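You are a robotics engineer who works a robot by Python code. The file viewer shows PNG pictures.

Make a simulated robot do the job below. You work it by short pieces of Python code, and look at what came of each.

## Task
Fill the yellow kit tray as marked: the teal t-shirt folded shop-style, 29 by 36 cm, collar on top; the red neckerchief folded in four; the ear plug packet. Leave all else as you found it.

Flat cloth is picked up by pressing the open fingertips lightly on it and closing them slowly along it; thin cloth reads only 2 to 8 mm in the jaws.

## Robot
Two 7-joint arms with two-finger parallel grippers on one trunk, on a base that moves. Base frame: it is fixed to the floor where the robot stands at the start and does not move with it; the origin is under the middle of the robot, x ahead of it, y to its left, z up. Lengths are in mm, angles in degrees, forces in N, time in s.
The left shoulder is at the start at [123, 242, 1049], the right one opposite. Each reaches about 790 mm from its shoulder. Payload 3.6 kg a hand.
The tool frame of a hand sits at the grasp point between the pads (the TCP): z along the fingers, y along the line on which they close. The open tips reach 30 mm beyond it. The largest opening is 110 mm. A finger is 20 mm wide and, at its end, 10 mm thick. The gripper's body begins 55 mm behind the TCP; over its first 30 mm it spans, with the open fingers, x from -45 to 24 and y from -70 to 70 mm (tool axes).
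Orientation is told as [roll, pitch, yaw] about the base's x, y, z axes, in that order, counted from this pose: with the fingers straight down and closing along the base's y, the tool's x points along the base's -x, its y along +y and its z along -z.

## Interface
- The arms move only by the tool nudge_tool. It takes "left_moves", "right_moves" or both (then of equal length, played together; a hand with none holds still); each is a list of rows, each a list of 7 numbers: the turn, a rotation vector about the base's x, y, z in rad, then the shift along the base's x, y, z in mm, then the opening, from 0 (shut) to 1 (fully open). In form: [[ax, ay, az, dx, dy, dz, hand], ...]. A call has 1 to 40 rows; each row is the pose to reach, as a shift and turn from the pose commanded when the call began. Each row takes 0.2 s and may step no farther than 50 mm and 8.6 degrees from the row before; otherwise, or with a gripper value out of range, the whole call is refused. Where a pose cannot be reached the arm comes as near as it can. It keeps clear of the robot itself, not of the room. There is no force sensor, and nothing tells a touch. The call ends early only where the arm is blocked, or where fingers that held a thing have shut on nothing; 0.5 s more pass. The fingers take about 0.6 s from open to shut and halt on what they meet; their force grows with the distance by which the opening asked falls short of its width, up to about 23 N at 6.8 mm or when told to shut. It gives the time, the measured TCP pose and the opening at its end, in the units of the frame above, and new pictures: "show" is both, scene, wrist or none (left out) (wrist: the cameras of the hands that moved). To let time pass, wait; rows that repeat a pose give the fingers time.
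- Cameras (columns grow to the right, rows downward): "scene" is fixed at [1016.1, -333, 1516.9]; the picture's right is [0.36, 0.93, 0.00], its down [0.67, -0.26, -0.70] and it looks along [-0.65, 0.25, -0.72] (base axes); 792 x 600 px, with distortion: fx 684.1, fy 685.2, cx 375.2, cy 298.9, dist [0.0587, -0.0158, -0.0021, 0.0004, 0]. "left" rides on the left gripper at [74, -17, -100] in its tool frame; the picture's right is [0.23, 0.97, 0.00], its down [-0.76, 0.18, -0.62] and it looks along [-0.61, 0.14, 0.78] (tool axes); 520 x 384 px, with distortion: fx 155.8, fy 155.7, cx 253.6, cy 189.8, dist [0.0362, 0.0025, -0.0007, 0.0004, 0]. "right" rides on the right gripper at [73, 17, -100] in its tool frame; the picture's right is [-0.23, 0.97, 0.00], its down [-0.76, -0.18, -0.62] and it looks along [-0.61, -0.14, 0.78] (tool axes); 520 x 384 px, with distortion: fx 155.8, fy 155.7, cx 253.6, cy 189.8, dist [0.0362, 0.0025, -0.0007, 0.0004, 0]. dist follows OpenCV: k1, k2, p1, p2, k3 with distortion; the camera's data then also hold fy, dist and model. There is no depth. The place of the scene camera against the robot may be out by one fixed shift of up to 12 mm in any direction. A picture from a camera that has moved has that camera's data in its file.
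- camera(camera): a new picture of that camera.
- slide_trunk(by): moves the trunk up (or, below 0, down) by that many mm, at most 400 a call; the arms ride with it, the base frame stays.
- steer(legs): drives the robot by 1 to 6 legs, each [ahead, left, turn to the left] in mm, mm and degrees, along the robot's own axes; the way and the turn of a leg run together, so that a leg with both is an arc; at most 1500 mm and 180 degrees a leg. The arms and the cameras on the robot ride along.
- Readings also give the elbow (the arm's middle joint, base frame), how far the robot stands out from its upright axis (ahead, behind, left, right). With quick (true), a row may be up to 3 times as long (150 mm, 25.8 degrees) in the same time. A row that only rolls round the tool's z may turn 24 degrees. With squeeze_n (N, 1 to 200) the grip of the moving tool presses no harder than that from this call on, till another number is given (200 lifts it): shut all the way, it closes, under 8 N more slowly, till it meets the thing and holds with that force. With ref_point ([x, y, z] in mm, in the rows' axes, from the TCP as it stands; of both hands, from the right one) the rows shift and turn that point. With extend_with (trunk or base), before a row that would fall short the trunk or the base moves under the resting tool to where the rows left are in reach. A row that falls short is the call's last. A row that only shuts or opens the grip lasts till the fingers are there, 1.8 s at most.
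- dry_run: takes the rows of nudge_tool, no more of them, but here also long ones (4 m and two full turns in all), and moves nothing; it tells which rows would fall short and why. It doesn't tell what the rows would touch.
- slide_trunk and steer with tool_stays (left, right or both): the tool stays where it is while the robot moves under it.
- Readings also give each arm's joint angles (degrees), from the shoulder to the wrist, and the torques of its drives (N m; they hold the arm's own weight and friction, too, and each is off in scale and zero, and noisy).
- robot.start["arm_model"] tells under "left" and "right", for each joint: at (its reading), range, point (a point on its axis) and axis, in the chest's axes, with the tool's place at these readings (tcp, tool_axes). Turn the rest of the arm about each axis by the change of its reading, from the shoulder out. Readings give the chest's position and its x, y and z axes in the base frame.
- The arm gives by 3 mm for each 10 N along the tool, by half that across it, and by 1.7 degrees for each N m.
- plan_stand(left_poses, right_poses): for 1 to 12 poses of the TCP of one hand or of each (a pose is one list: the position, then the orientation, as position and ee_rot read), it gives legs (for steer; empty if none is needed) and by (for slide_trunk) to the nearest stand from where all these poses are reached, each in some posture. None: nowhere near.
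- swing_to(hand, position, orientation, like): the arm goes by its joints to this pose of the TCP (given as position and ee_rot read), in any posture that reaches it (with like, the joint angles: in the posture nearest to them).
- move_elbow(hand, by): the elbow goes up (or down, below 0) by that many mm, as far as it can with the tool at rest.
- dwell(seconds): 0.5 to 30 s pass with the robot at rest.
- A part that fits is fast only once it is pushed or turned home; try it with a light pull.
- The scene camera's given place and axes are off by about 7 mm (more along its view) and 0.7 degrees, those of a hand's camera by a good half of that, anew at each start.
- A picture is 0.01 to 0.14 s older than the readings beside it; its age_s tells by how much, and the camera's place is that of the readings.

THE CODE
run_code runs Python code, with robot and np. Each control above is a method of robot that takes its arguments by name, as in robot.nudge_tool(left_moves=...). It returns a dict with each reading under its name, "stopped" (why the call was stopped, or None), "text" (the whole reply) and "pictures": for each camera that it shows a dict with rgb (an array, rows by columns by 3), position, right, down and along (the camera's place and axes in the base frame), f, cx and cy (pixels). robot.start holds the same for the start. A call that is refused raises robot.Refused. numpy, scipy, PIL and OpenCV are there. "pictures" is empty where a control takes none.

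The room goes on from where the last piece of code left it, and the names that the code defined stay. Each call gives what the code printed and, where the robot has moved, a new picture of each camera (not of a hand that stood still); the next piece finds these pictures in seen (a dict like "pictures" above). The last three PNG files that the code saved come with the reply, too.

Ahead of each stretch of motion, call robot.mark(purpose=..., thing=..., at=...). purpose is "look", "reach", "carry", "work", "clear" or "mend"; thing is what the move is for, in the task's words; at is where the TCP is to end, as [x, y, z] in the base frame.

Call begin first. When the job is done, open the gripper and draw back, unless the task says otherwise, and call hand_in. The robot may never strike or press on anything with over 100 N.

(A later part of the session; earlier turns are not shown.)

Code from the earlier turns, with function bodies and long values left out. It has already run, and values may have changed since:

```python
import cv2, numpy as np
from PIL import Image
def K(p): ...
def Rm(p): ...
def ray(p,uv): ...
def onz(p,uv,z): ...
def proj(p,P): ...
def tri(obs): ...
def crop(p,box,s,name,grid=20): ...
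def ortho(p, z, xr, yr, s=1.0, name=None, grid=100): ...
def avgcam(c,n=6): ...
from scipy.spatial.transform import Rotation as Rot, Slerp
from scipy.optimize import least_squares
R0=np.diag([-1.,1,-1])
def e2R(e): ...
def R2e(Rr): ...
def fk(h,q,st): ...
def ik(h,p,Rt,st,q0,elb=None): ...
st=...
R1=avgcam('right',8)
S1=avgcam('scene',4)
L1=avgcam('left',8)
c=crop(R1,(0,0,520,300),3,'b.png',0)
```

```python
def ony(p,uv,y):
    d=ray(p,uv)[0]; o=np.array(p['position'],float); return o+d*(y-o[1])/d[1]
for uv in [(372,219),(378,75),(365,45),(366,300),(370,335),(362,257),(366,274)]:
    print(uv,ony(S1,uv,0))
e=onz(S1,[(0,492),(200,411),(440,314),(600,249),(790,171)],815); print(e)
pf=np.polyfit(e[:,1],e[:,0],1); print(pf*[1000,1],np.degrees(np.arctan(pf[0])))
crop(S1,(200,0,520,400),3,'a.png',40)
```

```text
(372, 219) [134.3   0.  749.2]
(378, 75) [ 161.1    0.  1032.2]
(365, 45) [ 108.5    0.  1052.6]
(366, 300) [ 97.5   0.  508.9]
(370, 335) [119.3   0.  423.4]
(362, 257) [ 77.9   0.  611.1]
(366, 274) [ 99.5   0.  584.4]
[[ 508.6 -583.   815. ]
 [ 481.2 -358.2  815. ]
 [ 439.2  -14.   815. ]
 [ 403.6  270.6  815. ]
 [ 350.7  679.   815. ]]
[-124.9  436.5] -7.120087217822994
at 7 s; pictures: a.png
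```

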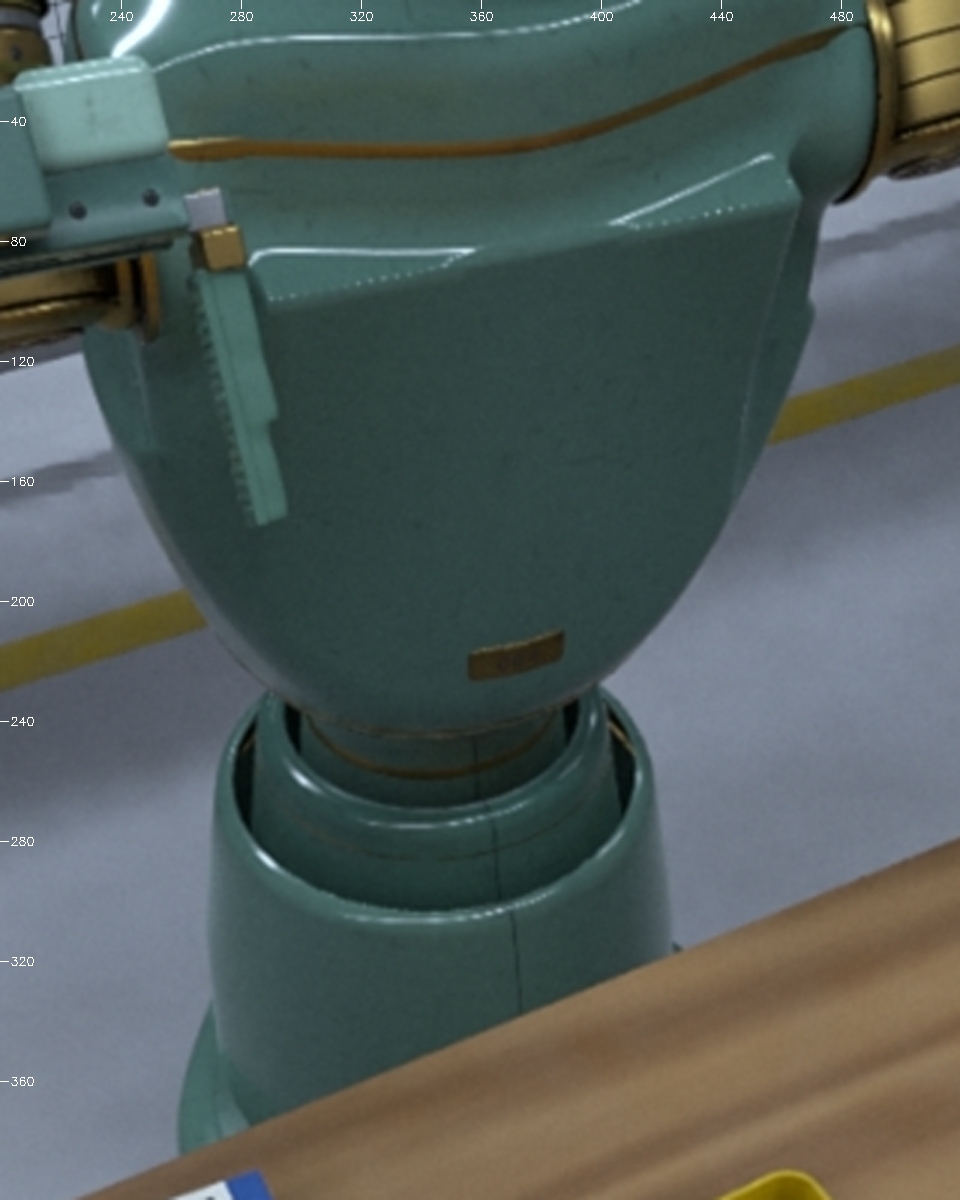

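```python
TH=np.radians(7.1); Ud=np.array([np.cos(TH),np.sin(TH),0]); Vd=np.array([-np.sin(TH),np.cos(TH),0]); Zd=np.array([0,0,1.])
RT=np.c_[Ud,Vd,Zd]
def W(u,v=None,z=None):
    a=np.array(u,float) if v is None else np.array([u,v,z],float); return a@RT.T
def Tb(p): return np.array(p,float)@RT
def rx(a): return Rot.from_euler('x',a,degrees=True).as_matrix()
def ry(a): return Rot.from_euler('y',a,degrees=True).as_matrix()
def rz(a): return Rot.from_euler('z',a,degrees=True).as_matrix()
def TR(yaw=0,fwd=0,left=0):
    # tool turned by yaw about its own axis, then fingers tilted forward (+u) / to the left (+v); table frame
    return RT@rx(left)@ry(-fwd)@rz(yaw)@R0
cmd={}
def sync(r,hands=('left','right')):
    for h in hands:
        g=cmd[h][2] if h in cmd else 1.0
        cmd[h]=(np.array(r[h+'_position'],float),e2R(r[h+'_ee_rot']),g)
sync(st)
def brief(r):
    s='t=%.1f stop=%s base=%s chest=%s'%(r['time'],r['stopped'],r['robot x, y, heading'],r['chest position'])
    for h in('left','right'):
        s+='\n %s uvz=%s rot=%s w=%.1f q=%s elbow=%s tq=%s'%(h,Tb(r[h+'_position']),r[h+'_ee_rot'],r[h+'_width'],np.round(r[h+'_joint angles']).astype(int),Tb(r[h+'_elbow']).round(),r[h+'_joint torques'])
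    print(s)
def seg(a,b,n,ease=True):
    out=[]; rv=Rot.from_matrix(b[1]@a[1].T).as_rotvec()
    for i in range(1,n+1):
        t=i/n
        if ease: t=0.5*t+0.5*(t*t*(3-2*t))
        out.append((a[0]+(b[0]-a[0])*t,Rot.from_rotvec(rv*t).as_matrix()@a[1],a[2]+(b[2]-a[2])*t))
    return out
def nrows(a,b,step=36,ang=6.4):
    return max(1,int(np.ceil(max(np.linalg.norm(b[0]-a[0])/step,np.degrees(Rot.from_matrix(b[1]@a[1].T).magnitude())/ang))))
def rows_of(h,ps):
    p0,Rc,_=cmd[h]
    return [[*map(float,Rot.from_matrix(Rr@Rc.T).as_rotvec()),*map(float,p-p0),float(np.clip(g,0,1))] for p,Rr,g in ps]
def play(left=None,right=None,dry=False,quiet=False,**kw):
    global st
    P={h:list(p) for h,p in(('left',left),('right',right)) if p}
    n=max(len(p) for p in P.values())
    for p in P.values(): p+= [p[-1]]*(n-len(p))
    if dry:
        idx=np.unique(np.linspace(0,n-1,min(n,40)).round().astype(int))
        print(robot.dry_run(**{h+'_moves':rows_of(h,[p[i] for i in idx]) for h,p in P.items()})['text']); return
    for i in range(0,n,40):
        r=robot.nudge_tool(**{h+'_moves':rows_of(h,p[i:i+40]) for h,p in P.items()},**kw); st=r
        if r['stopped']:
            print('STOPPED',r['text']); sync(r,P.keys())
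            for h in P: cmd[h]=(cmd[h][0],cmd[h][1],P[h][min(i+39,n-1)][2])
            return r
        for h,p in P.items(): cmd[h]=p[min(i+39,n-1)]
    if not quiet: brief(r)
    return r
def path(way,**kw):
    # way: list of dicts {hand: pose, 'n': rows}
    hs=[h for h in('left','right') if any(h in w for w in way)]
    cur={h:cmd[h] for h in hs}; out={h:[] for h in hs}
    for w in way:
        tg={h:w.get(h,cur[h]) for h in hs}
        n=w.get('n') or max(nrows(cur[h],tg[h],w.get('step',36)) for h in hs)
        for h in hs: out[h]+=seg(cur[h],tg[h],n,w.get('ease',True)); cur[h]=tg[h]
    return out
def base_uv(r=None):
    x,y,hd=(r or st)['robot x, y, heading']; return Tb([x,y,0])[:2],hd
def drive_to(u,v,hd=7.1,**kw):
    global st
    x,y,h0=st['robot x, y, heading']; d=W(u,v,0)-np.array([x,y,0]); dh=hd-h0
    dl=rz(-(h0+dh/2))@d
    r=robot.steer(legs=[[float(dl[0]),float(dl[1]),float(dh)]],**kw); st=r; sync(r); brief(r); print('base uv',base_uv()); return r
pp=path([{'left':(np.array([450,236,1200.]),e2R([0,-18,0]),1),'right':(np.array([460,-240,1200.]),e2R([0,-20,0]),1)}])
play(**pp,dry=True)
robot.mark(purpose="look",thing="teal t-shirt",at=W(500,860,1200).tolist())
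play(**pp)
drive_to(50,625)
```

```text
left hand would fall short: row 2, 3, 4 (row 2: joint 1, 5 at its end (1 is at the shoulder); short by 23.0 mm and 2.0 degrees; another posture of the arm reaches the last pose; with extend_with the robot looks for a place from which the rows are in reach)
t=8.6 stop=None base=[-0.5, -1.5, -0.0] chest=[104.8, -0.2, 1055.0]
 left uvz=[ 478.3  178.  1106.1] rot=[0.0, -6.6, 0.2] w=109.9 q=[ 170   47 -121  110  164 -111   90] elbow=[ 297.  419. 1249.] tq=[9.02, -3.82, 4.89, -3.94, -0.08, 0.07, -0.06]
 right uvz=[ 444.5 -317.4 1184.9] rot=[-0.3, -27.5, 0.2] w=109.9 q=[ 149   53  -82  106  155 -135  107] elbow=[ 217. -503. 1196.] tq=[9.44, -3.78, 6.48, -2.72, -0.72, -0.2, 0.08]
t=12.4 stop=None base=[-32.2, 622.6, 7.5] chest=[74.7, 635.7, 1055.1]
 left uvz=[ 499.5  859.5 1106.5] rot=[0.0, -6.6, 7.6] w=109.9 q=[ 170   47 -121  110  164 -112   90] elbow=[ 289. 1075. 1249.] tq=[9.06, -4.63, 5.24, -4.3, -0.12, 0.1, -0.04]
 right uvz=[ 529.7  363.5 1185.1] rot=[-0.3, -27.5, 7.6] w=109.9 q=[ 149   53  -82  106  155 -135  107] elbow=[ 328.  150. 1195.] tq=[9.56, -3.77, 6.62, -2.67, -0.66, -0.23, 0.13]
base uv (array([ 45. , 621.8]), 7.5)
at 12 s; pictures: scene, right, left
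```

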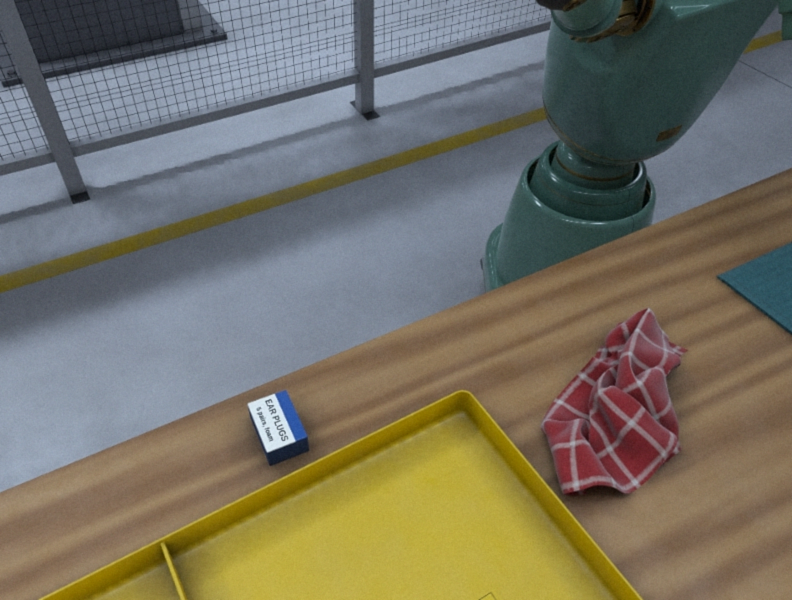

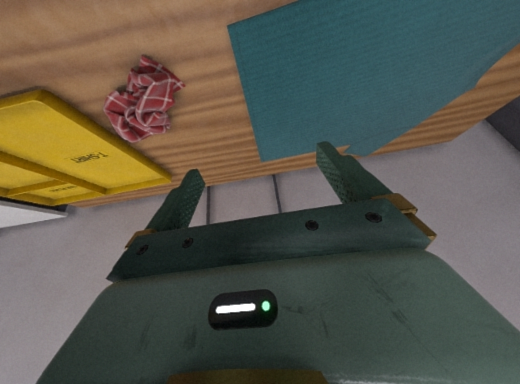

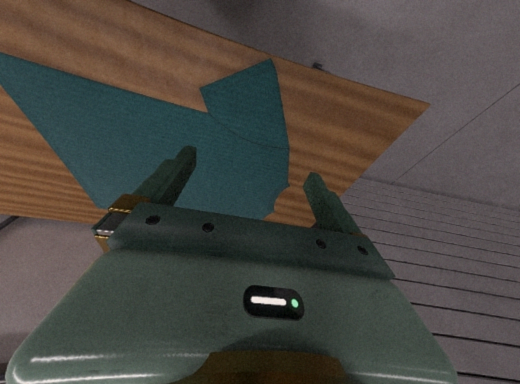

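```python
def orthoT(p,z,ur,vr,s=1.0,name=None,grid=50,gain=1.0,lab=True):
    us=np.arange(ur[1],ur[0],-1/s); vs=np.arange(vr[1],vr[0],-1/s)
    V,U=np.meshgrid(vs,us)
    uv=proj(p,W(np.c_[U.ravel(),V.ravel(),np.full(U.size,z)])).astype(np.float32)
    im=cv2.remap(p['rgb'],uv[:,0].reshape(U.shape),uv[:,1].reshape(U.shape),cv2.INTER_CUBIC)
    im=np.clip(im.astype(float)*gain,0,255).astype(np.uint8)
    if grid:
        ov=im.copy()
        gu=range(int(np.ceil(ur[0]/grid))*grid,int(ur[1]),grid); gv=range(int(np.ceil(vr[0]/grid))*grid,int(vr[1]),grid)
        for x in gu:
            r=int(round((ur[1]-x)*s)); cv2.line(ov,(0,r),(im.shape[1],r),(255,255,255),1)
        for y in gv:
            c=int(round((vr[1]-y)*s)); cv2.line(ov,(c,0),(c,im.shape[0]),(255,255,255),1)
        im=cv2.addWeighted(im,.85,ov,.15,0)
        for x in gu:
            r=int(round((ur[1]-x)*s)); cv2.putText(im,str(x),(2,r-2),0,.4,(255,255,255),1)
        for y in gv:
            c=int(round((vr[1]-y)*s)); cv2.putText(im,str(y),(c+2,12),0,.4,(255,255,255),1)
    if name: Image.fromarray(im).save(name)
    return im
R2=avgcam('right',10); L2=avgcam('left',10)
orthoT(R2,815,(380,1250),(-150,1250),1.1,'a.png',gain=1.5)
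orthoT(L2,815,(380,1250),(-150,1250),1.1,'b.png',gain=1.7)
q=dict(L2); q['rgb']=np.clip(L2['rgb']*2.2,0,255).astype(np.uint8)
crop(q,(140,40,360,240),6,'c.png',20)
```

```text
at 12 s; pictures: a.png, b.png, c.png
```

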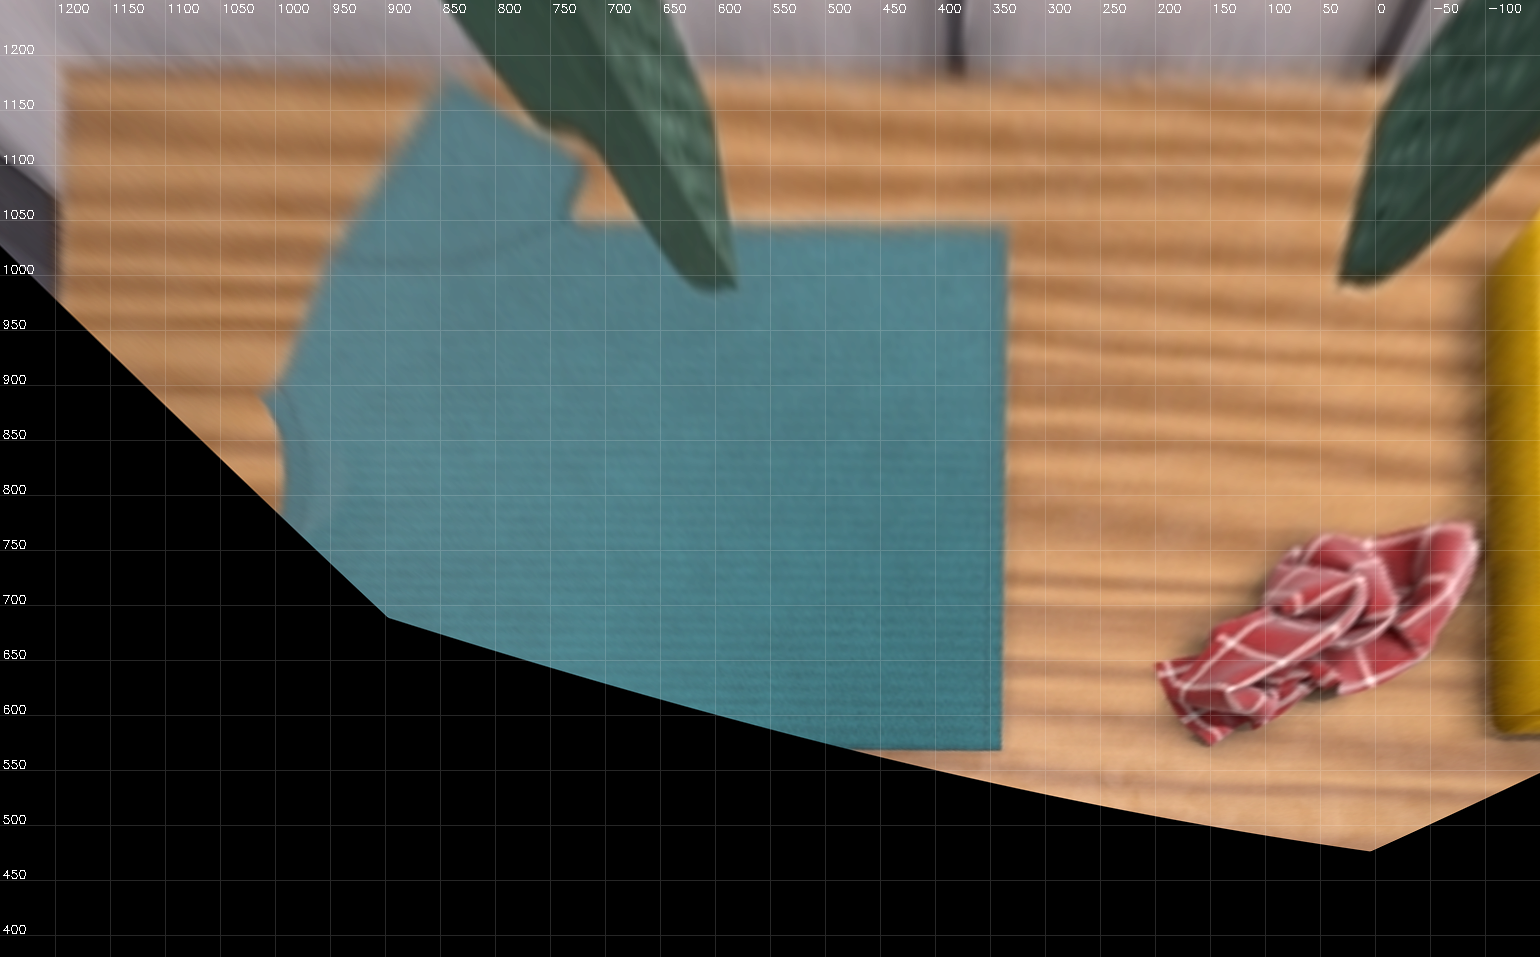

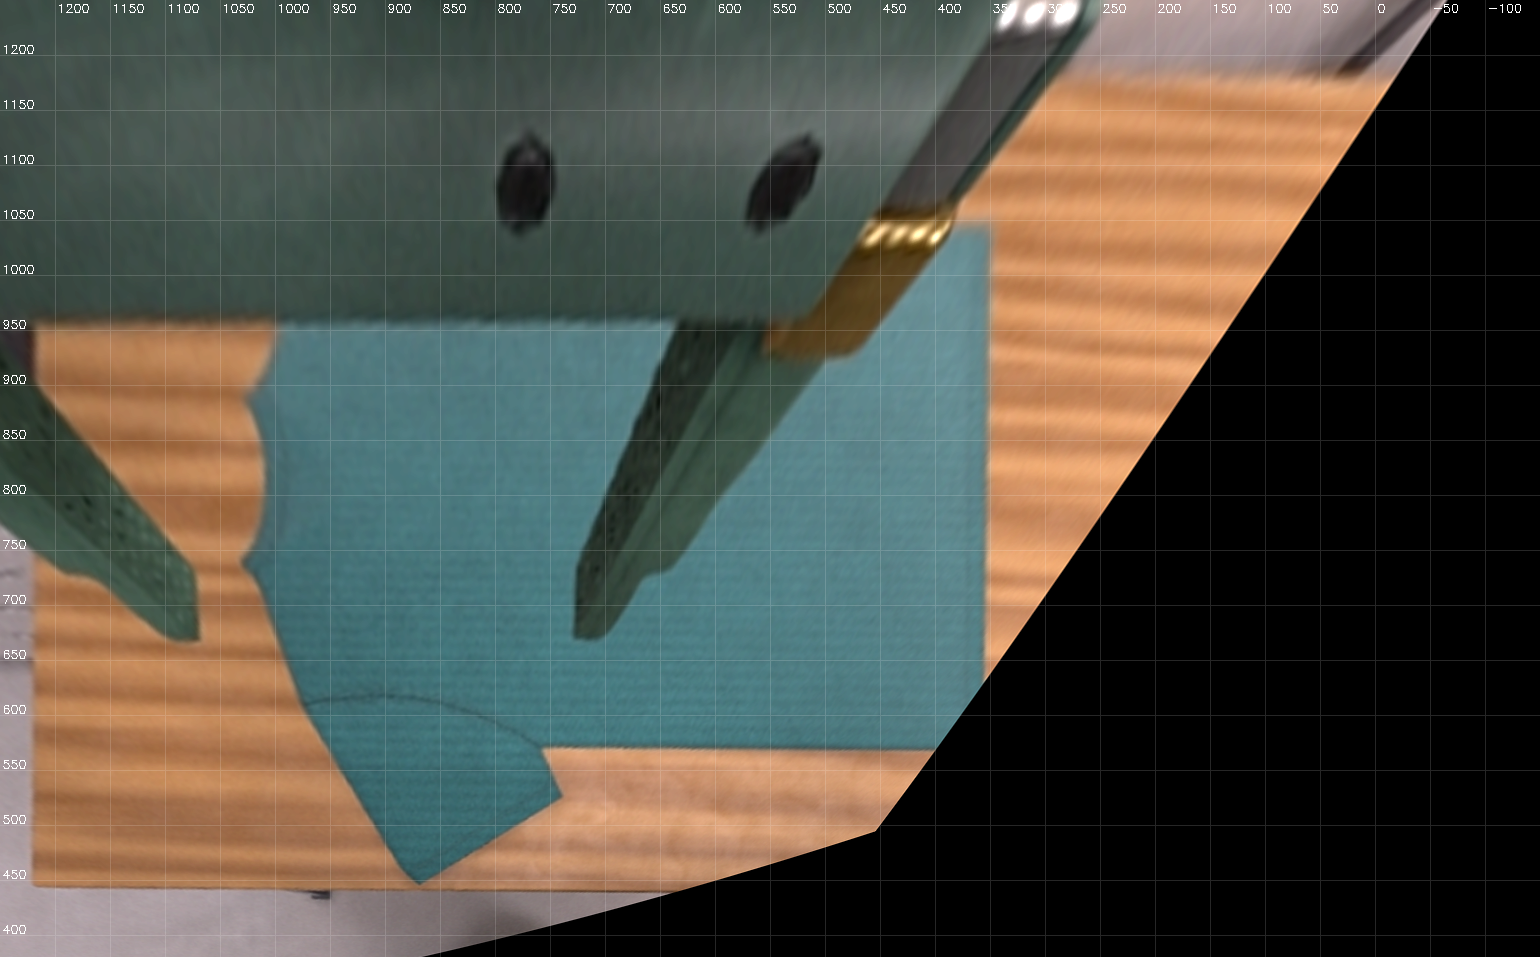

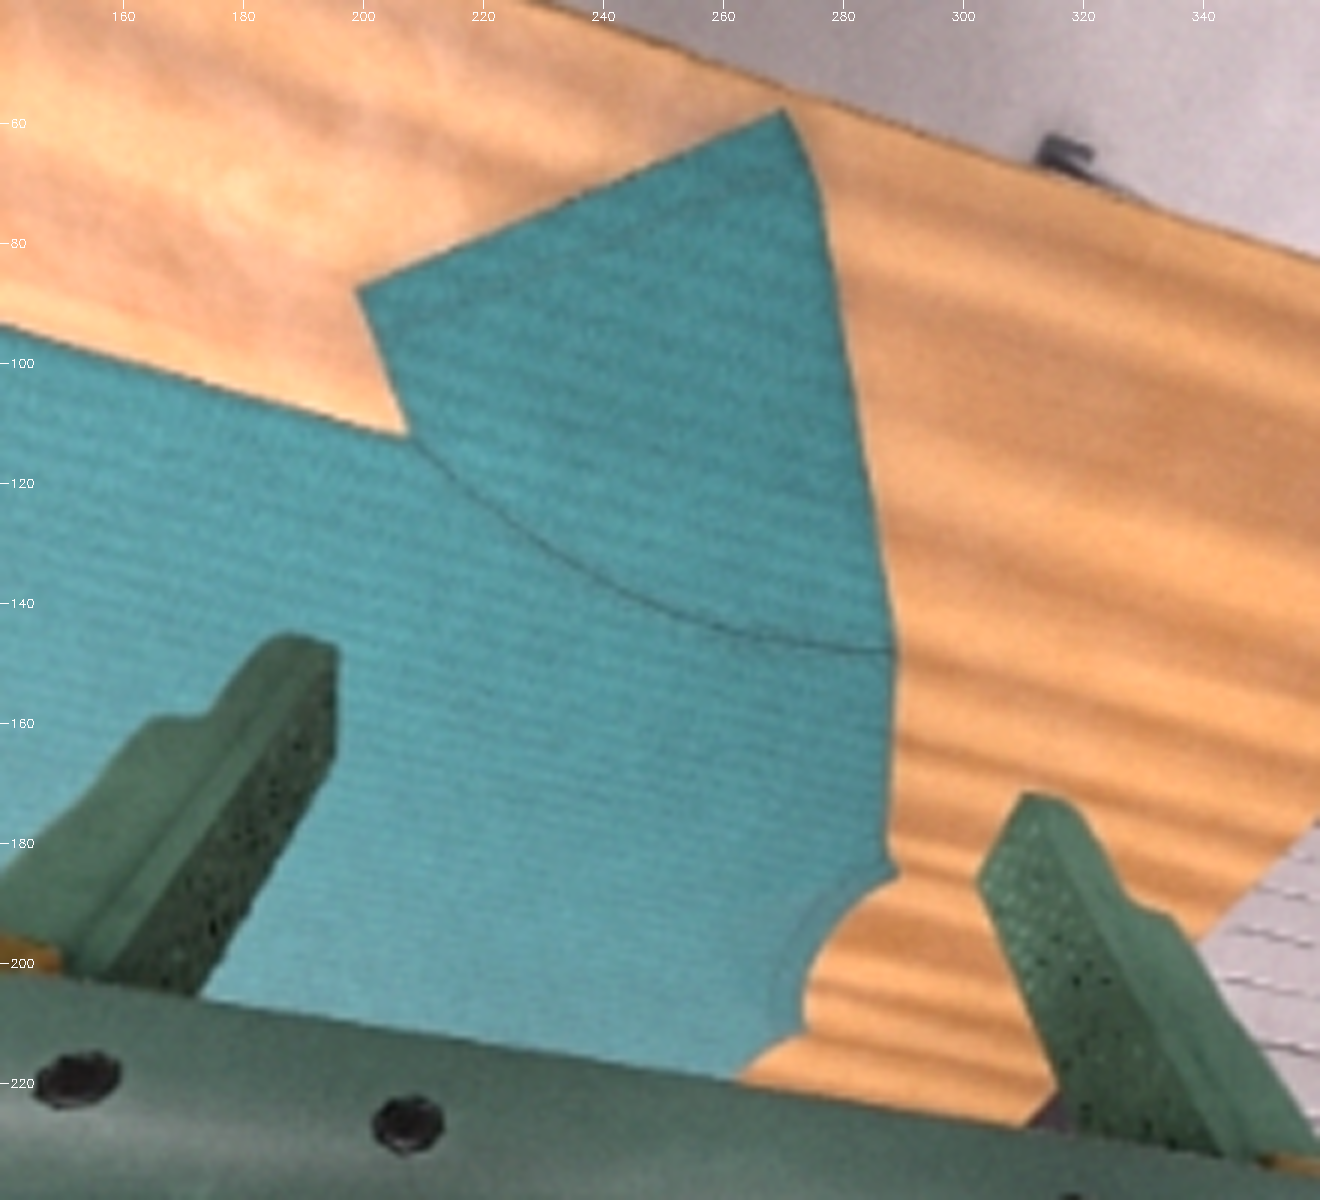

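```python
def toolproj(p,r,h,pts):
    Rr=e2R(r[h+'_ee_rot']); return proj(p,np.array(r[h+'_position'])+np.array(pts,float)@Rr.T)
tips=[[10,-55,30],[10,-65,30],[-10,-55,30],[10,55,30],[10,65,30],[-10,55,30]]
ims=[]
for h,p in(('left',L2),('right',R2)):
    uv=toolproj(p,st,h,tips); print(h,uv)
    q=np.clip(p['rgb']*2.0,0,255).astype(np.uint8)
    c=crop(q,(160,130,360,220),7,'a.png',10)
    for x,y in uv: cv2.circle(c,(int((x-160+.5)*7),int((y-130+.5)*7)),3,(255,0,0),-1)
    ims.append(c)
Image.fromarray(np.vstack(ims)).save('a.png')
orthoT(L1,815,(380,1250),(-150,1250),1.1,'b.png',gain=1.3)
im1=orthoT(R1,815,(500,1250),(-900,500),1.1,None,gain=1.3)
im2=orthoT(S1,815,(400,800),(-900,500),1.1,None,gain=1.3)
Image.fromarray(np.vstack([im1,im2])).save('c.png')
```

```text
left [[195.1 143.7]
 [182.8 141. ]
 [195.2 163.8]
 [312.8 168.8]
 [322.5 170.8]
 [303.9 185.1]]
right [[194.5 168.9]
 [184.8 170.9]
 [203.4 185.2]
 [313.1 143.5]
 [325.5 140.7]
 [312.9 163.8]]
at 12 s; pictures: a.png, b.png, c.png
```

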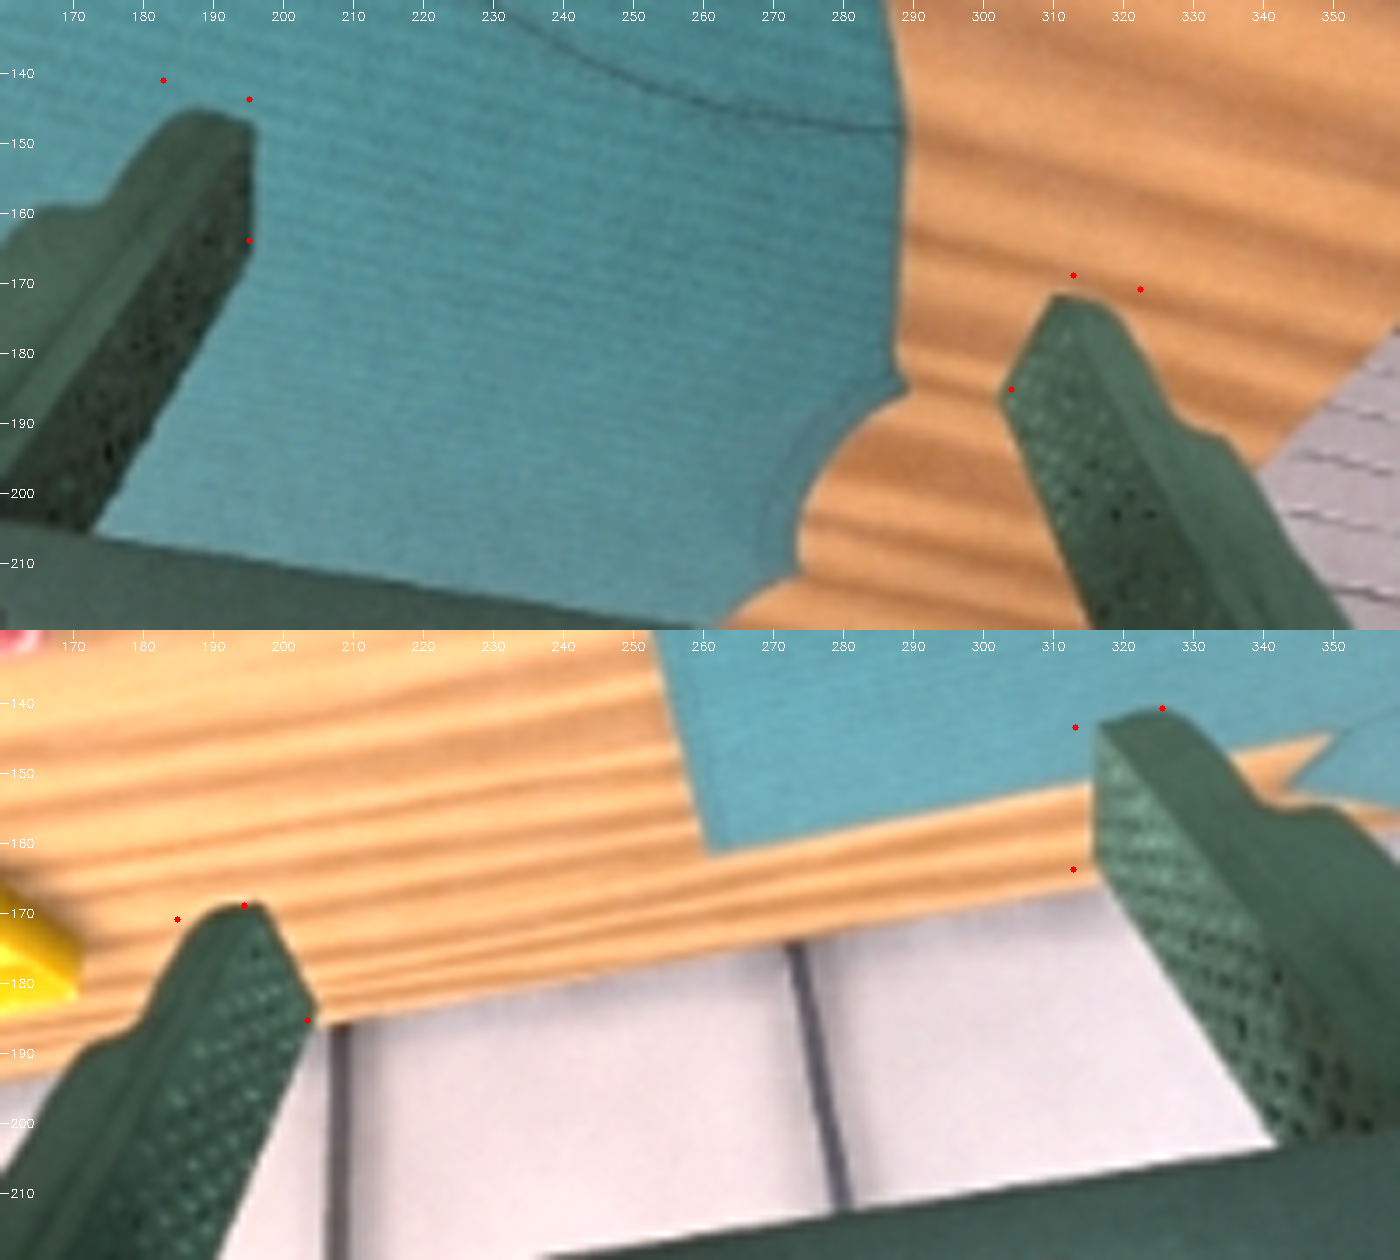

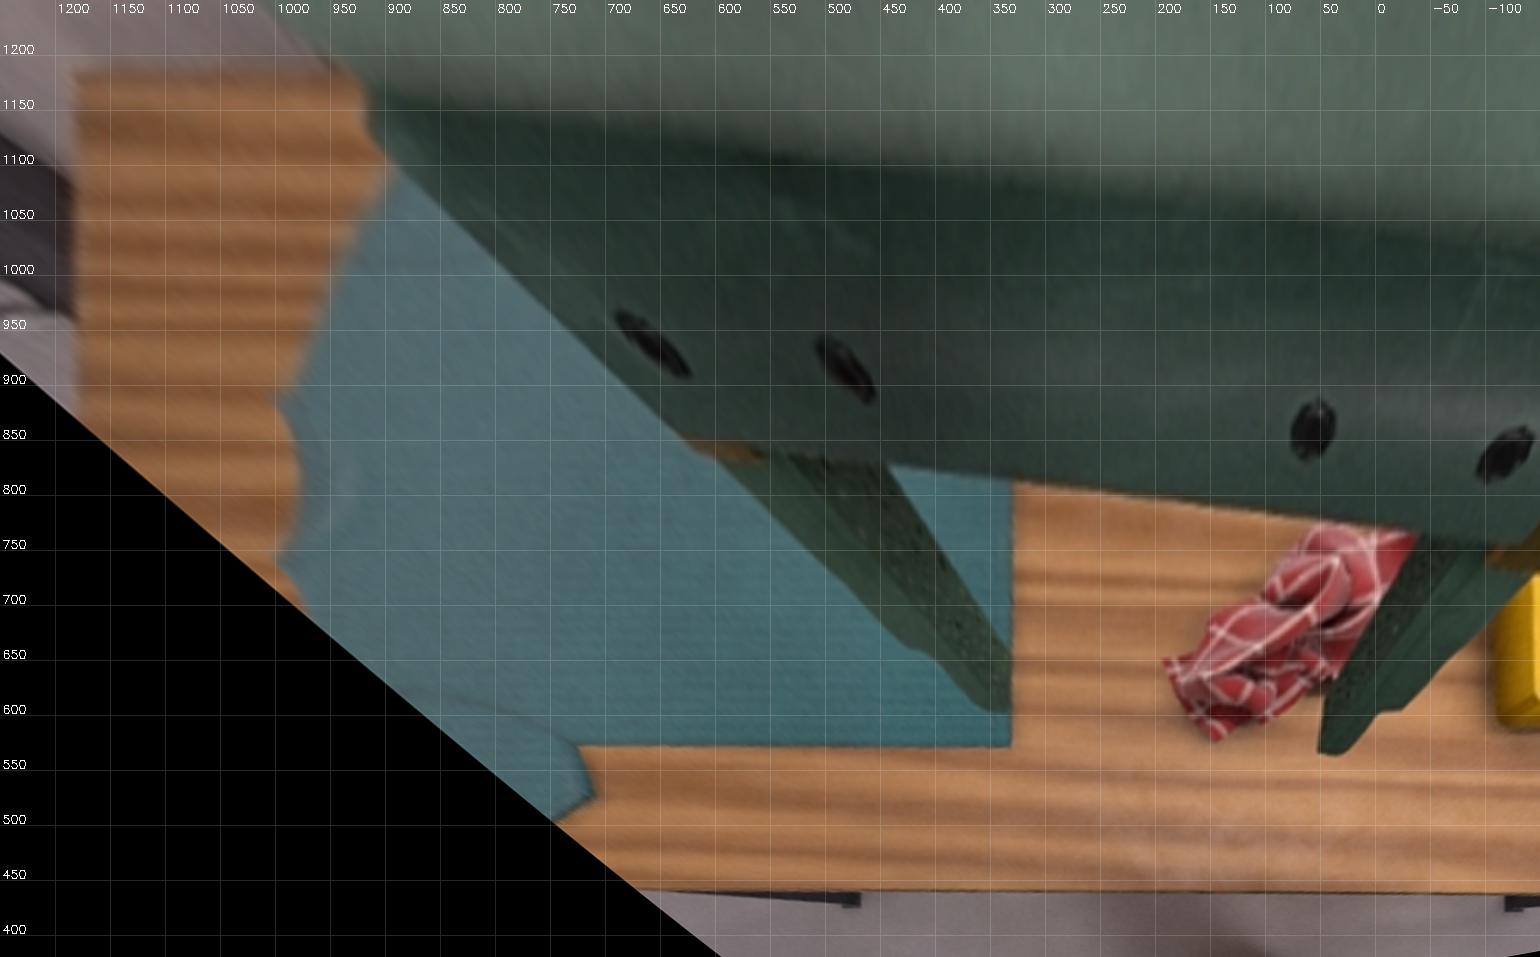

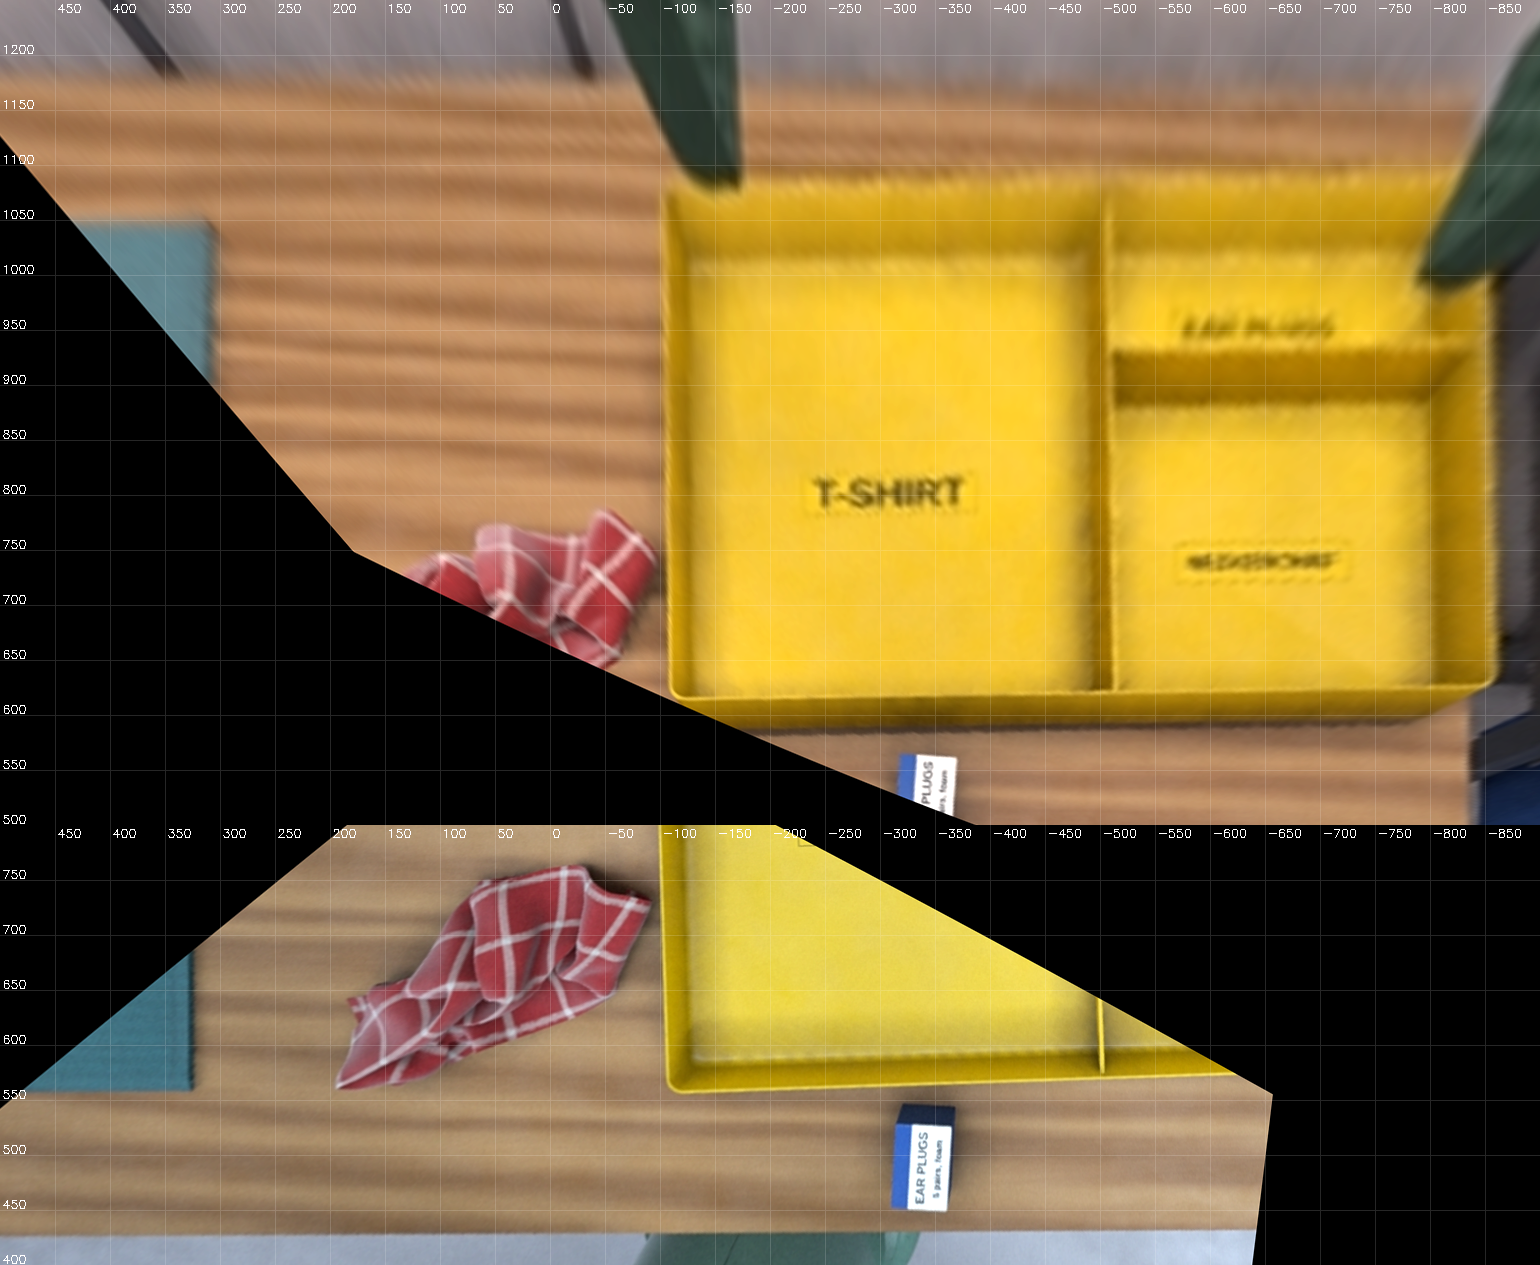

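```python
def o2px(p,X,Y,ur1=1250,vr1=1250,s=1.1,z=815): return proj(p,W(ur1-Y/s,vr1-X/s,z))[0]
pics={'S':S1,'L1':L1,'L2':L2,'R1':R1,'R2':R2}; camof={'S':'scene','L1':'left','L2':'left','R1':'right','R2':'right'}
obs={ # name: (height above table, {pic: px})
'hemN':(3,{'S':(716.5,277),'L1':o2px(L1,1011,746),'R2':o2px(R2,1001,750)}),
'hemF':(3,{'R2':o2px(R2,1009,227),'L2':o2px(L2,990,224),'R1':o2px(R1,213,217,1250,500)}),
'colF':(3,{'R2':o2px(R2,260,398),'L2':o2px(L2,244,400),'L1':o2px(L1,275,400)}),
'colN':(3,{'L2':o2px(L2,241,564),'L1':o2px(L1,274,560)}),
'pitN':(3,{'L2':o2px(L2,541,747),'L1':o2px(L1,577,745)}),
'slvN':(3,{'L2':o2px(L2,563,797),'L1':o2px(L1,597,797)}),
'tabFL':(0,{'R2':o2px(R2,64,66),'L1':o2px(L1,75,72)}),
'nk':(None,{'S':(686,349.5),'L1':o2px(L1,1163,660),'R2':o2px(R2,1155,663)}),
'boxA':(None,{'S':o2px(S1,897,1124-825,800,500),'R1':o2px(R1,900,754,1250,500)}),
'boxB':(None,{'S':o2px(S1,951,1127-825,800,500),'R1':o2px(R1,957,758,1250,500)}),
'div':(None,{'S':o2px(S1,1103,1073-825,800,500),'R1':o2px(R1,1115,689,1250,500)}),
}
lines={'front':[('L1',(700,890)),('L1',(1500,894)),('L2',(40,886)),('L2',(660,892))],
       'back':[('R2',(100,67)),('R2',(900,72)),('R2',(1380,78)),('L2',(1100,72)),('L2',(1400,76)),('L1',(300,72))]}
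lobs=[(k,pn,o2px(pics[pn],*xy)) for k,l in lines.items() for pn,xy in l]
lobs+=[('front','S',np.array(x,float)) for x in[(0,492),(440,314),(790,171)]]
lobs+=[('back','R1',o2px(R1,X,Y,1250,500)) for X,Y in[(100,72),(800,85),(1400,96)]]
tipobs={'left':([0,2,3,5],[(196,147),(195.6,166),(310,171.5),(302.3,186)]),'right':([0,2,3,5],[(196.8,168.3),(205,183.8),(316.3,143),(315.6,162.3)])}
tipP={h:np.array(st[h+'_position'])+np.array(tips,float)@e2R(st[h+'_ee_rot']).T for h in('left','right')}
def adj(p,c,e=None):
    q=dict(p); Rc=Rm(p)
    q['position']=np.array(p['position'])+c[3:6]@Rc
    Rn=Rot.from_rotvec(np.radians(c[:3])).as_matrix()@Rc
    if e is not None:
        q['position']=q['position']+e[3:6]; Rn=Rn@Rot.from_rotvec(np.radians(e[:3])).as_matrix()
    q['right'],q['down'],q['along']=Rn; return q
names=list(obs); pn=list(pics)
def unpack(x):
    C={'scene':x[0:6],'left':x[6:12],'right':x[12:18]}; E={n:x[18+6*i:24+6*i] for i,n in enumerate(pn)}
    k=18+6*len(pn); return C,E,x[k],x[k+1:k+4],x[k+4:].reshape(-1,3)
def res(x):
    C,E,z,ln,X=unpack(x); r=[C['scene']/[.45,.45,.45,7,7,9],C['left']/[.3,.3,.3,2,2,2.5],C['right']/[.3,.3,.3,2,2,2.5]]
    for n in pn: r.append(E[n]/([.15,.15,.15,2,2,2] if n!='S' else [.01]*6))
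    Q={n:adj(pics[n],C[camof[n]],E[n]) for n in pn}
    for i,n in enumerate(names):
        hh,o=obs[n]
        if hh is not None: r.append([(X[i,2]-z-hh)/1.])
        for k,uv in o.items(): r.append((proj(Q[k],X[i])[0]-uv)/(1.0 if k=='S' else .5))
    for k,n,uv in lobs:
        t=Tb(onz(Q[n],uv,z)); r.append([(t[0]-ln[0 if k=='front' else 1]-ln[2]*t[1]/1000)/(2 if k=='front' else 5)])
    for h,n in(('left','L2'),('right','R2')):
        idx,uv=tipobs[h]; r.append((proj(adj(pics[n],C[h]),tipP[h][idx])-uv).ravel()/1.0)
    return np.concatenate(r)
X0=np.array([tri([(pics[k],uv) for k,uv in obs[n][1].items()])[0] for n in names])
x0=np.r_[np.zeros(18+6*len(pn)),805,440,1190,0,X0.ravel()]
sol=least_squares(res,x0); C,E,ZT,ln,X=unpack(sol.x)
cov=np.linalg.inv(sol.jac.T@sol.jac); k=18+6*len(pn)
print('chi2',2*sol.cost,len(sol.fun)-len(x0),'z',ZT,'+-',cov[k,k]**.5,ln)
np.set_printoptions(precision=2)
print(C);print(E)
np.set_printoptions(precision=1)
for n,x in zip(names,X): print(n,Tb(x))
CAL=C
def cal(p,c): return adj(p,CAL[c])
```

```text
chi2 28.902204871201658 54 z 795.5781896832249 +- 2.4349519204979475 [ 435.6 1215.2    5.4]
{'scene': array([ 0.27, -0.26, -0.19,  3.31,  6.74, -8.31]), 'left': array([-0.18, -0.08, -0.03,  0.49, -1.14, -3.1 ]), 'right': array([ 0.02, -0.21,  0.17, -2.62,  0.8 ,  0.12])}
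{'S': array([ 0.,  0.,  0.,  0.,  0., -0.]), 'L1': array([ 0.05, -0.06,  0.04, -0.5 , -0.92, -0.51]), 'L2': array([-0.03,  0.03, -0.03,  1.28, -0.16,  0.49]), 'R1': array([ 0.06, -0.  , -0.11, -0.87,  0.74,  0.24]), 'R2': array([-0.05, -0.02,  0.  , -0.65,  0.34, -0.13])}
hemN [573.4 337.2 799.5]
hemF [1072.   329.7  798.5]
colF [ 903.  1037.6  798.7]
colN [ 751.2 1040.1  798.3]
pitN [576.2 753.8 798. ]
slvN [527.1 733.9 798.8]
tabFL [1220.4 1230.9  795.8]
nk [654.2 192.9 802.4]
boxA [ 554.3 -319.5  832.1]
boxB [ 551.3 -368.4  832.4]
div [ 604.7 -501.4  843.3]
at 12 s; pictures: none, as the robot has not moved
```

```python
a=orthoT(cal(L2,'left'),799,(400,1260),(250,1250),1.4,None,gain=1.7)
b=orthoT(cal(R2,'right'),799,(400,1260),(250,1250),1.4,None,gain=1.5)
k=int((1260-680)*1.4); b[k:,:int((1250-450)*1.4)]=a[k:,:int((1250-450)*1.4)]
Image.fromarray(b).save('a.png')
def st_at(u,v,hd=7.1):
    x,y,h0=st['robot x, y, heading']; Rr=rz(hd-h0)
    return {'chest position':W(u,v,0)+Rr@(np.array(st['chest position'])-[x,y,0]),'chest axes':(Rr@np.array(st['chest axes']).T).T}
qA=np.array([120,50,-100,110,130,-95,60.])
for ub in (0,45):
  s_=st_at(ub,622)
  for h,yaw,v,us in(('left',-90,870,(490,290)),('right',90,350,(600,400))):
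    for u in us:
      for f in (0,-20,20):
        q,e,el=ik(h,W(u,v,830),TR(yaw,f),s_,qA,elb=1080); print(ub,h,u,f,q.round(),round(e,1),Tb(el).round())
```

```text
0 left 490 0 [ 118.   55. -110.  117.  119.  -93.   -1.] 0.0 [ 327. 1102. 1080.]
0 left 490 -20 [ 117.   47. -111.  100.  144. -107.   -7.] 0.0 [ 359. 1071. 1080.]
0 left 490 20 [ 121.   61. -115.  131.   91.  -83.    9.] 0.0 [ 301. 1121. 1080.]
0 left 290 0 [ 126.   66. -122.  144.  117.  -92.   13.] 54.1 [ 273. 1137. 1085.]
0 left 290 -20 [ 124.   66. -120.  144.  133.  -97.   13.] 7.0 [ 277. 1136. 1081.]
0 left 290 20 [ 131.   66. -131.  144.   95.  -81.   12.] 102.5 [ 270. 1138. 1093.]
0 right 600 0 [ 116.   43. -110.   87.  125.  -92.  -21.] 0.0 [ 370.  185. 1080.]
0 right 600 -20 [ 116.   31. -117.   63.  153. -112.  -26.] 0.0 [ 406.  242. 1080.]
0 right 600 20 [ 118.   52. -112.  105.   97.  -75.  -12.] 0.0 [ 338.  150. 1080.]
0 right 400 0 [ 124.   68. -116.  136.  115.  -94.    6.] 0.0 [ 266.  101. 1080.]
0 right 400 -20 [ 121.   60. -115.  122.  139. -104.    0.] 0.0 [ 302.  122. 1080.]
0 right 400 20 [ 128.   72. -124.  144.   89.  -84.   11.] 20.4 [ 245.   91. 1078.]
45 left 490 0 [ 120.   59. -111.  127.  117.  -93.    5.] 0.0 [ 352. 1117. 1080.]
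45 left 490 -20 [ 118.   52. -112.  112.  141. -105.   -2.] 0.0 [ 383. 1092. 1080.]
45 left 490 20 [ 123.   64. -118.  141.   88.  -86.   16.] 0.0 [ 327. 1133. 1080.]
45 left 290 0 [ 129.   66. -127.  144.  118.  -89.   10.] 85.6 [ 317. 1137. 1089.]
45 left 290 -20 [ 125.   65. -125.  144.  133.  -95.   11.] 38.7 [ 324. 1135. 1083.]
45 left 290 20 [ 138.   68. -143.  144.   93.  -74.    6.] 134.5 [ 299. 1145. 1100.]
45 right 600 0 [ 117.   50. -110.  100.  122.  -93.  -14.] 0.0 [ 391.  159. 1080.]
45 right 600 -20 [ 116.   39. -113.   80.  148. -110.  -18.] 0.0 [ 427.  201. 1080.]
45 right 600 20 [ 119.   57. -113.  116.   94.  -77.   -5.] 0.0 [ 360.  131. 1080.]
45 right 400 0 [ 128.   71. -121.  144.  114.  -94.    9.] 6.4 [ 291.   91. 1080.]
45 right 400 -20 [ 123.   65. -118.  132.  137. -102.    4.] 0.0 [ 324.  108. 1080.]
45 right 400 20 [ 129.   74. -126.  144.   92.  -84.    7.] 53.1 [ 278.   86. 1075.]
at 12 s; pictures: a.png
```

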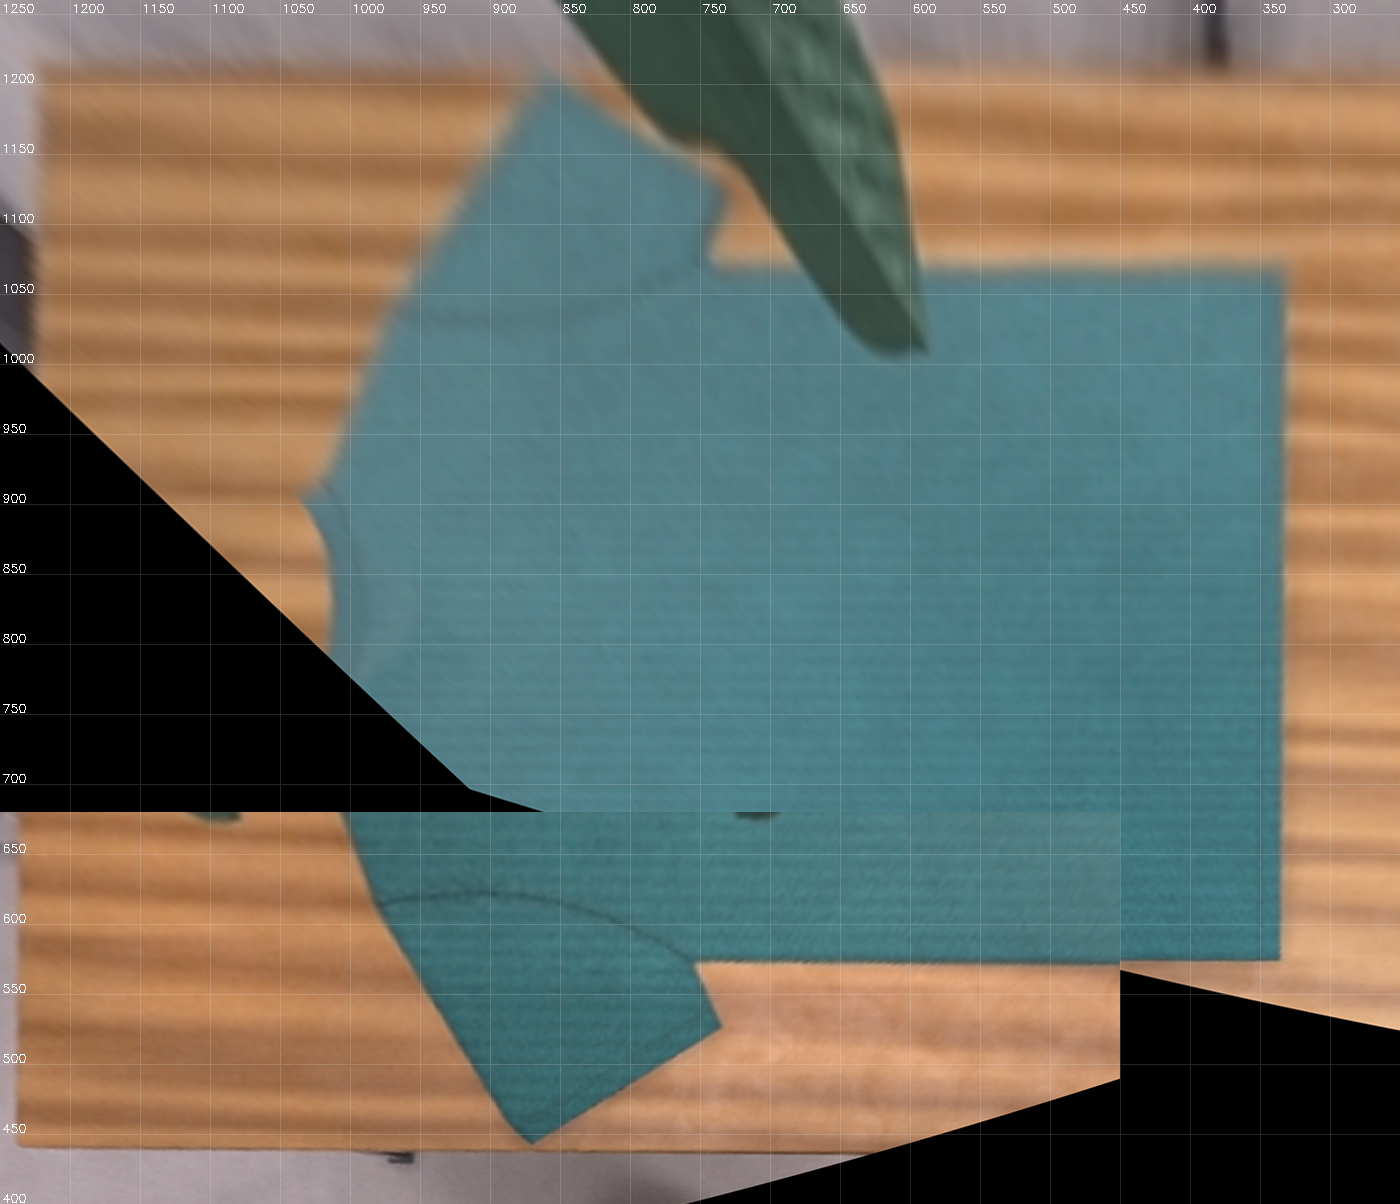

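```python
def play(left=None,right=None,dry=False,quiet=False,check=True,**kw):
    global st
    P={h:list(p) for h,p in(('left',left),('right',right)) if p}
    n=max(len(p) for p in P.values())
    for p in P.values(): p+= [p[-1]]*(n-len(p))
    if dry or check:
        idx=np.unique(np.linspace(0,n-1,min(n,40)).round().astype(int))
        t=robot.dry_run(**{h+'_moves':rows_of(h,[p[i] for i in idx]) for h,p in P.items()})['text']
        if dry: print(t); return
        if 'every row is in reach' not in t: raise RuntimeError(t)
    for i in range(0,n,40):
        r=robot.nudge_tool(**{h+'_moves':rows_of(h,p[i:i+40]) for h,p in P.items()},**kw); st=r
        tg={h:p[min(i+39,n-1)] for h,p in P.items()}
        off=max(np.linalg.norm(np.array(r[h+'_position'])-tg[h][0]) for h in P)
        if r['stopped'] or off>8:
            sync(r,P.keys())
            for h in P: cmd[h]=(cmd[h][0],cmd[h][1],tg[h][2])
            raise RuntimeError('STOPPED/SHORT '+r['text'])
        cmd.update(tg)
    if not quiet: brief(r)
    return r
def pose(u,v,ztip,yaw=0,fwd=0,left=0,w=110):
    # pose whose fingertip centre is at (u,v,ztip)
    Rr=TR(yaw,fwd,left); return (W(u,v,ztip)-30*Rr[:,2],Rr,w/110.)
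def tip(h,r=None):
    r=r or st; return Tb(np.array(r[h+'_position'])+30*e2R(r[h+'_ee_rot'])[:,2])
pp=path([{'left':pose(483,852,836,-90,w=36),'right':pose(599,350,836,90,w=36)}])
robot.mark(purpose="reach",thing="teal t-shirt: near sleeve and near hem corner",at=pp['left'][-1][0].tolist())
play(**pp)
```

```text
t=16.2 stop=None base=[-32.2, 622.6, 7.5] chest=[74.9, 636.1, 1054.9]
 left uvz=[483.  852.  865.9] rot=[0.0, -0.1, -83.0] w=35.9 q=[ 114   58  -97  129  126 -105   13] elbow=[ 358. 1113. 1071.] tq=[11.34, -0.14, 6.16, -0.73, 0.09, 0.08, 0.01]
 right uvz=[599.  350.6 866. ] rot=[-0.1, -0.2, 97.2] w=35.9 q=[  88   50  -63  101  128 -131    6] elbow=[389. 161. 990.] tq=[14.74, 2.34, 8.14, 1.29, -0.27, -0.18, 0.19]
at 16 s; pictures: scene, right, left
```

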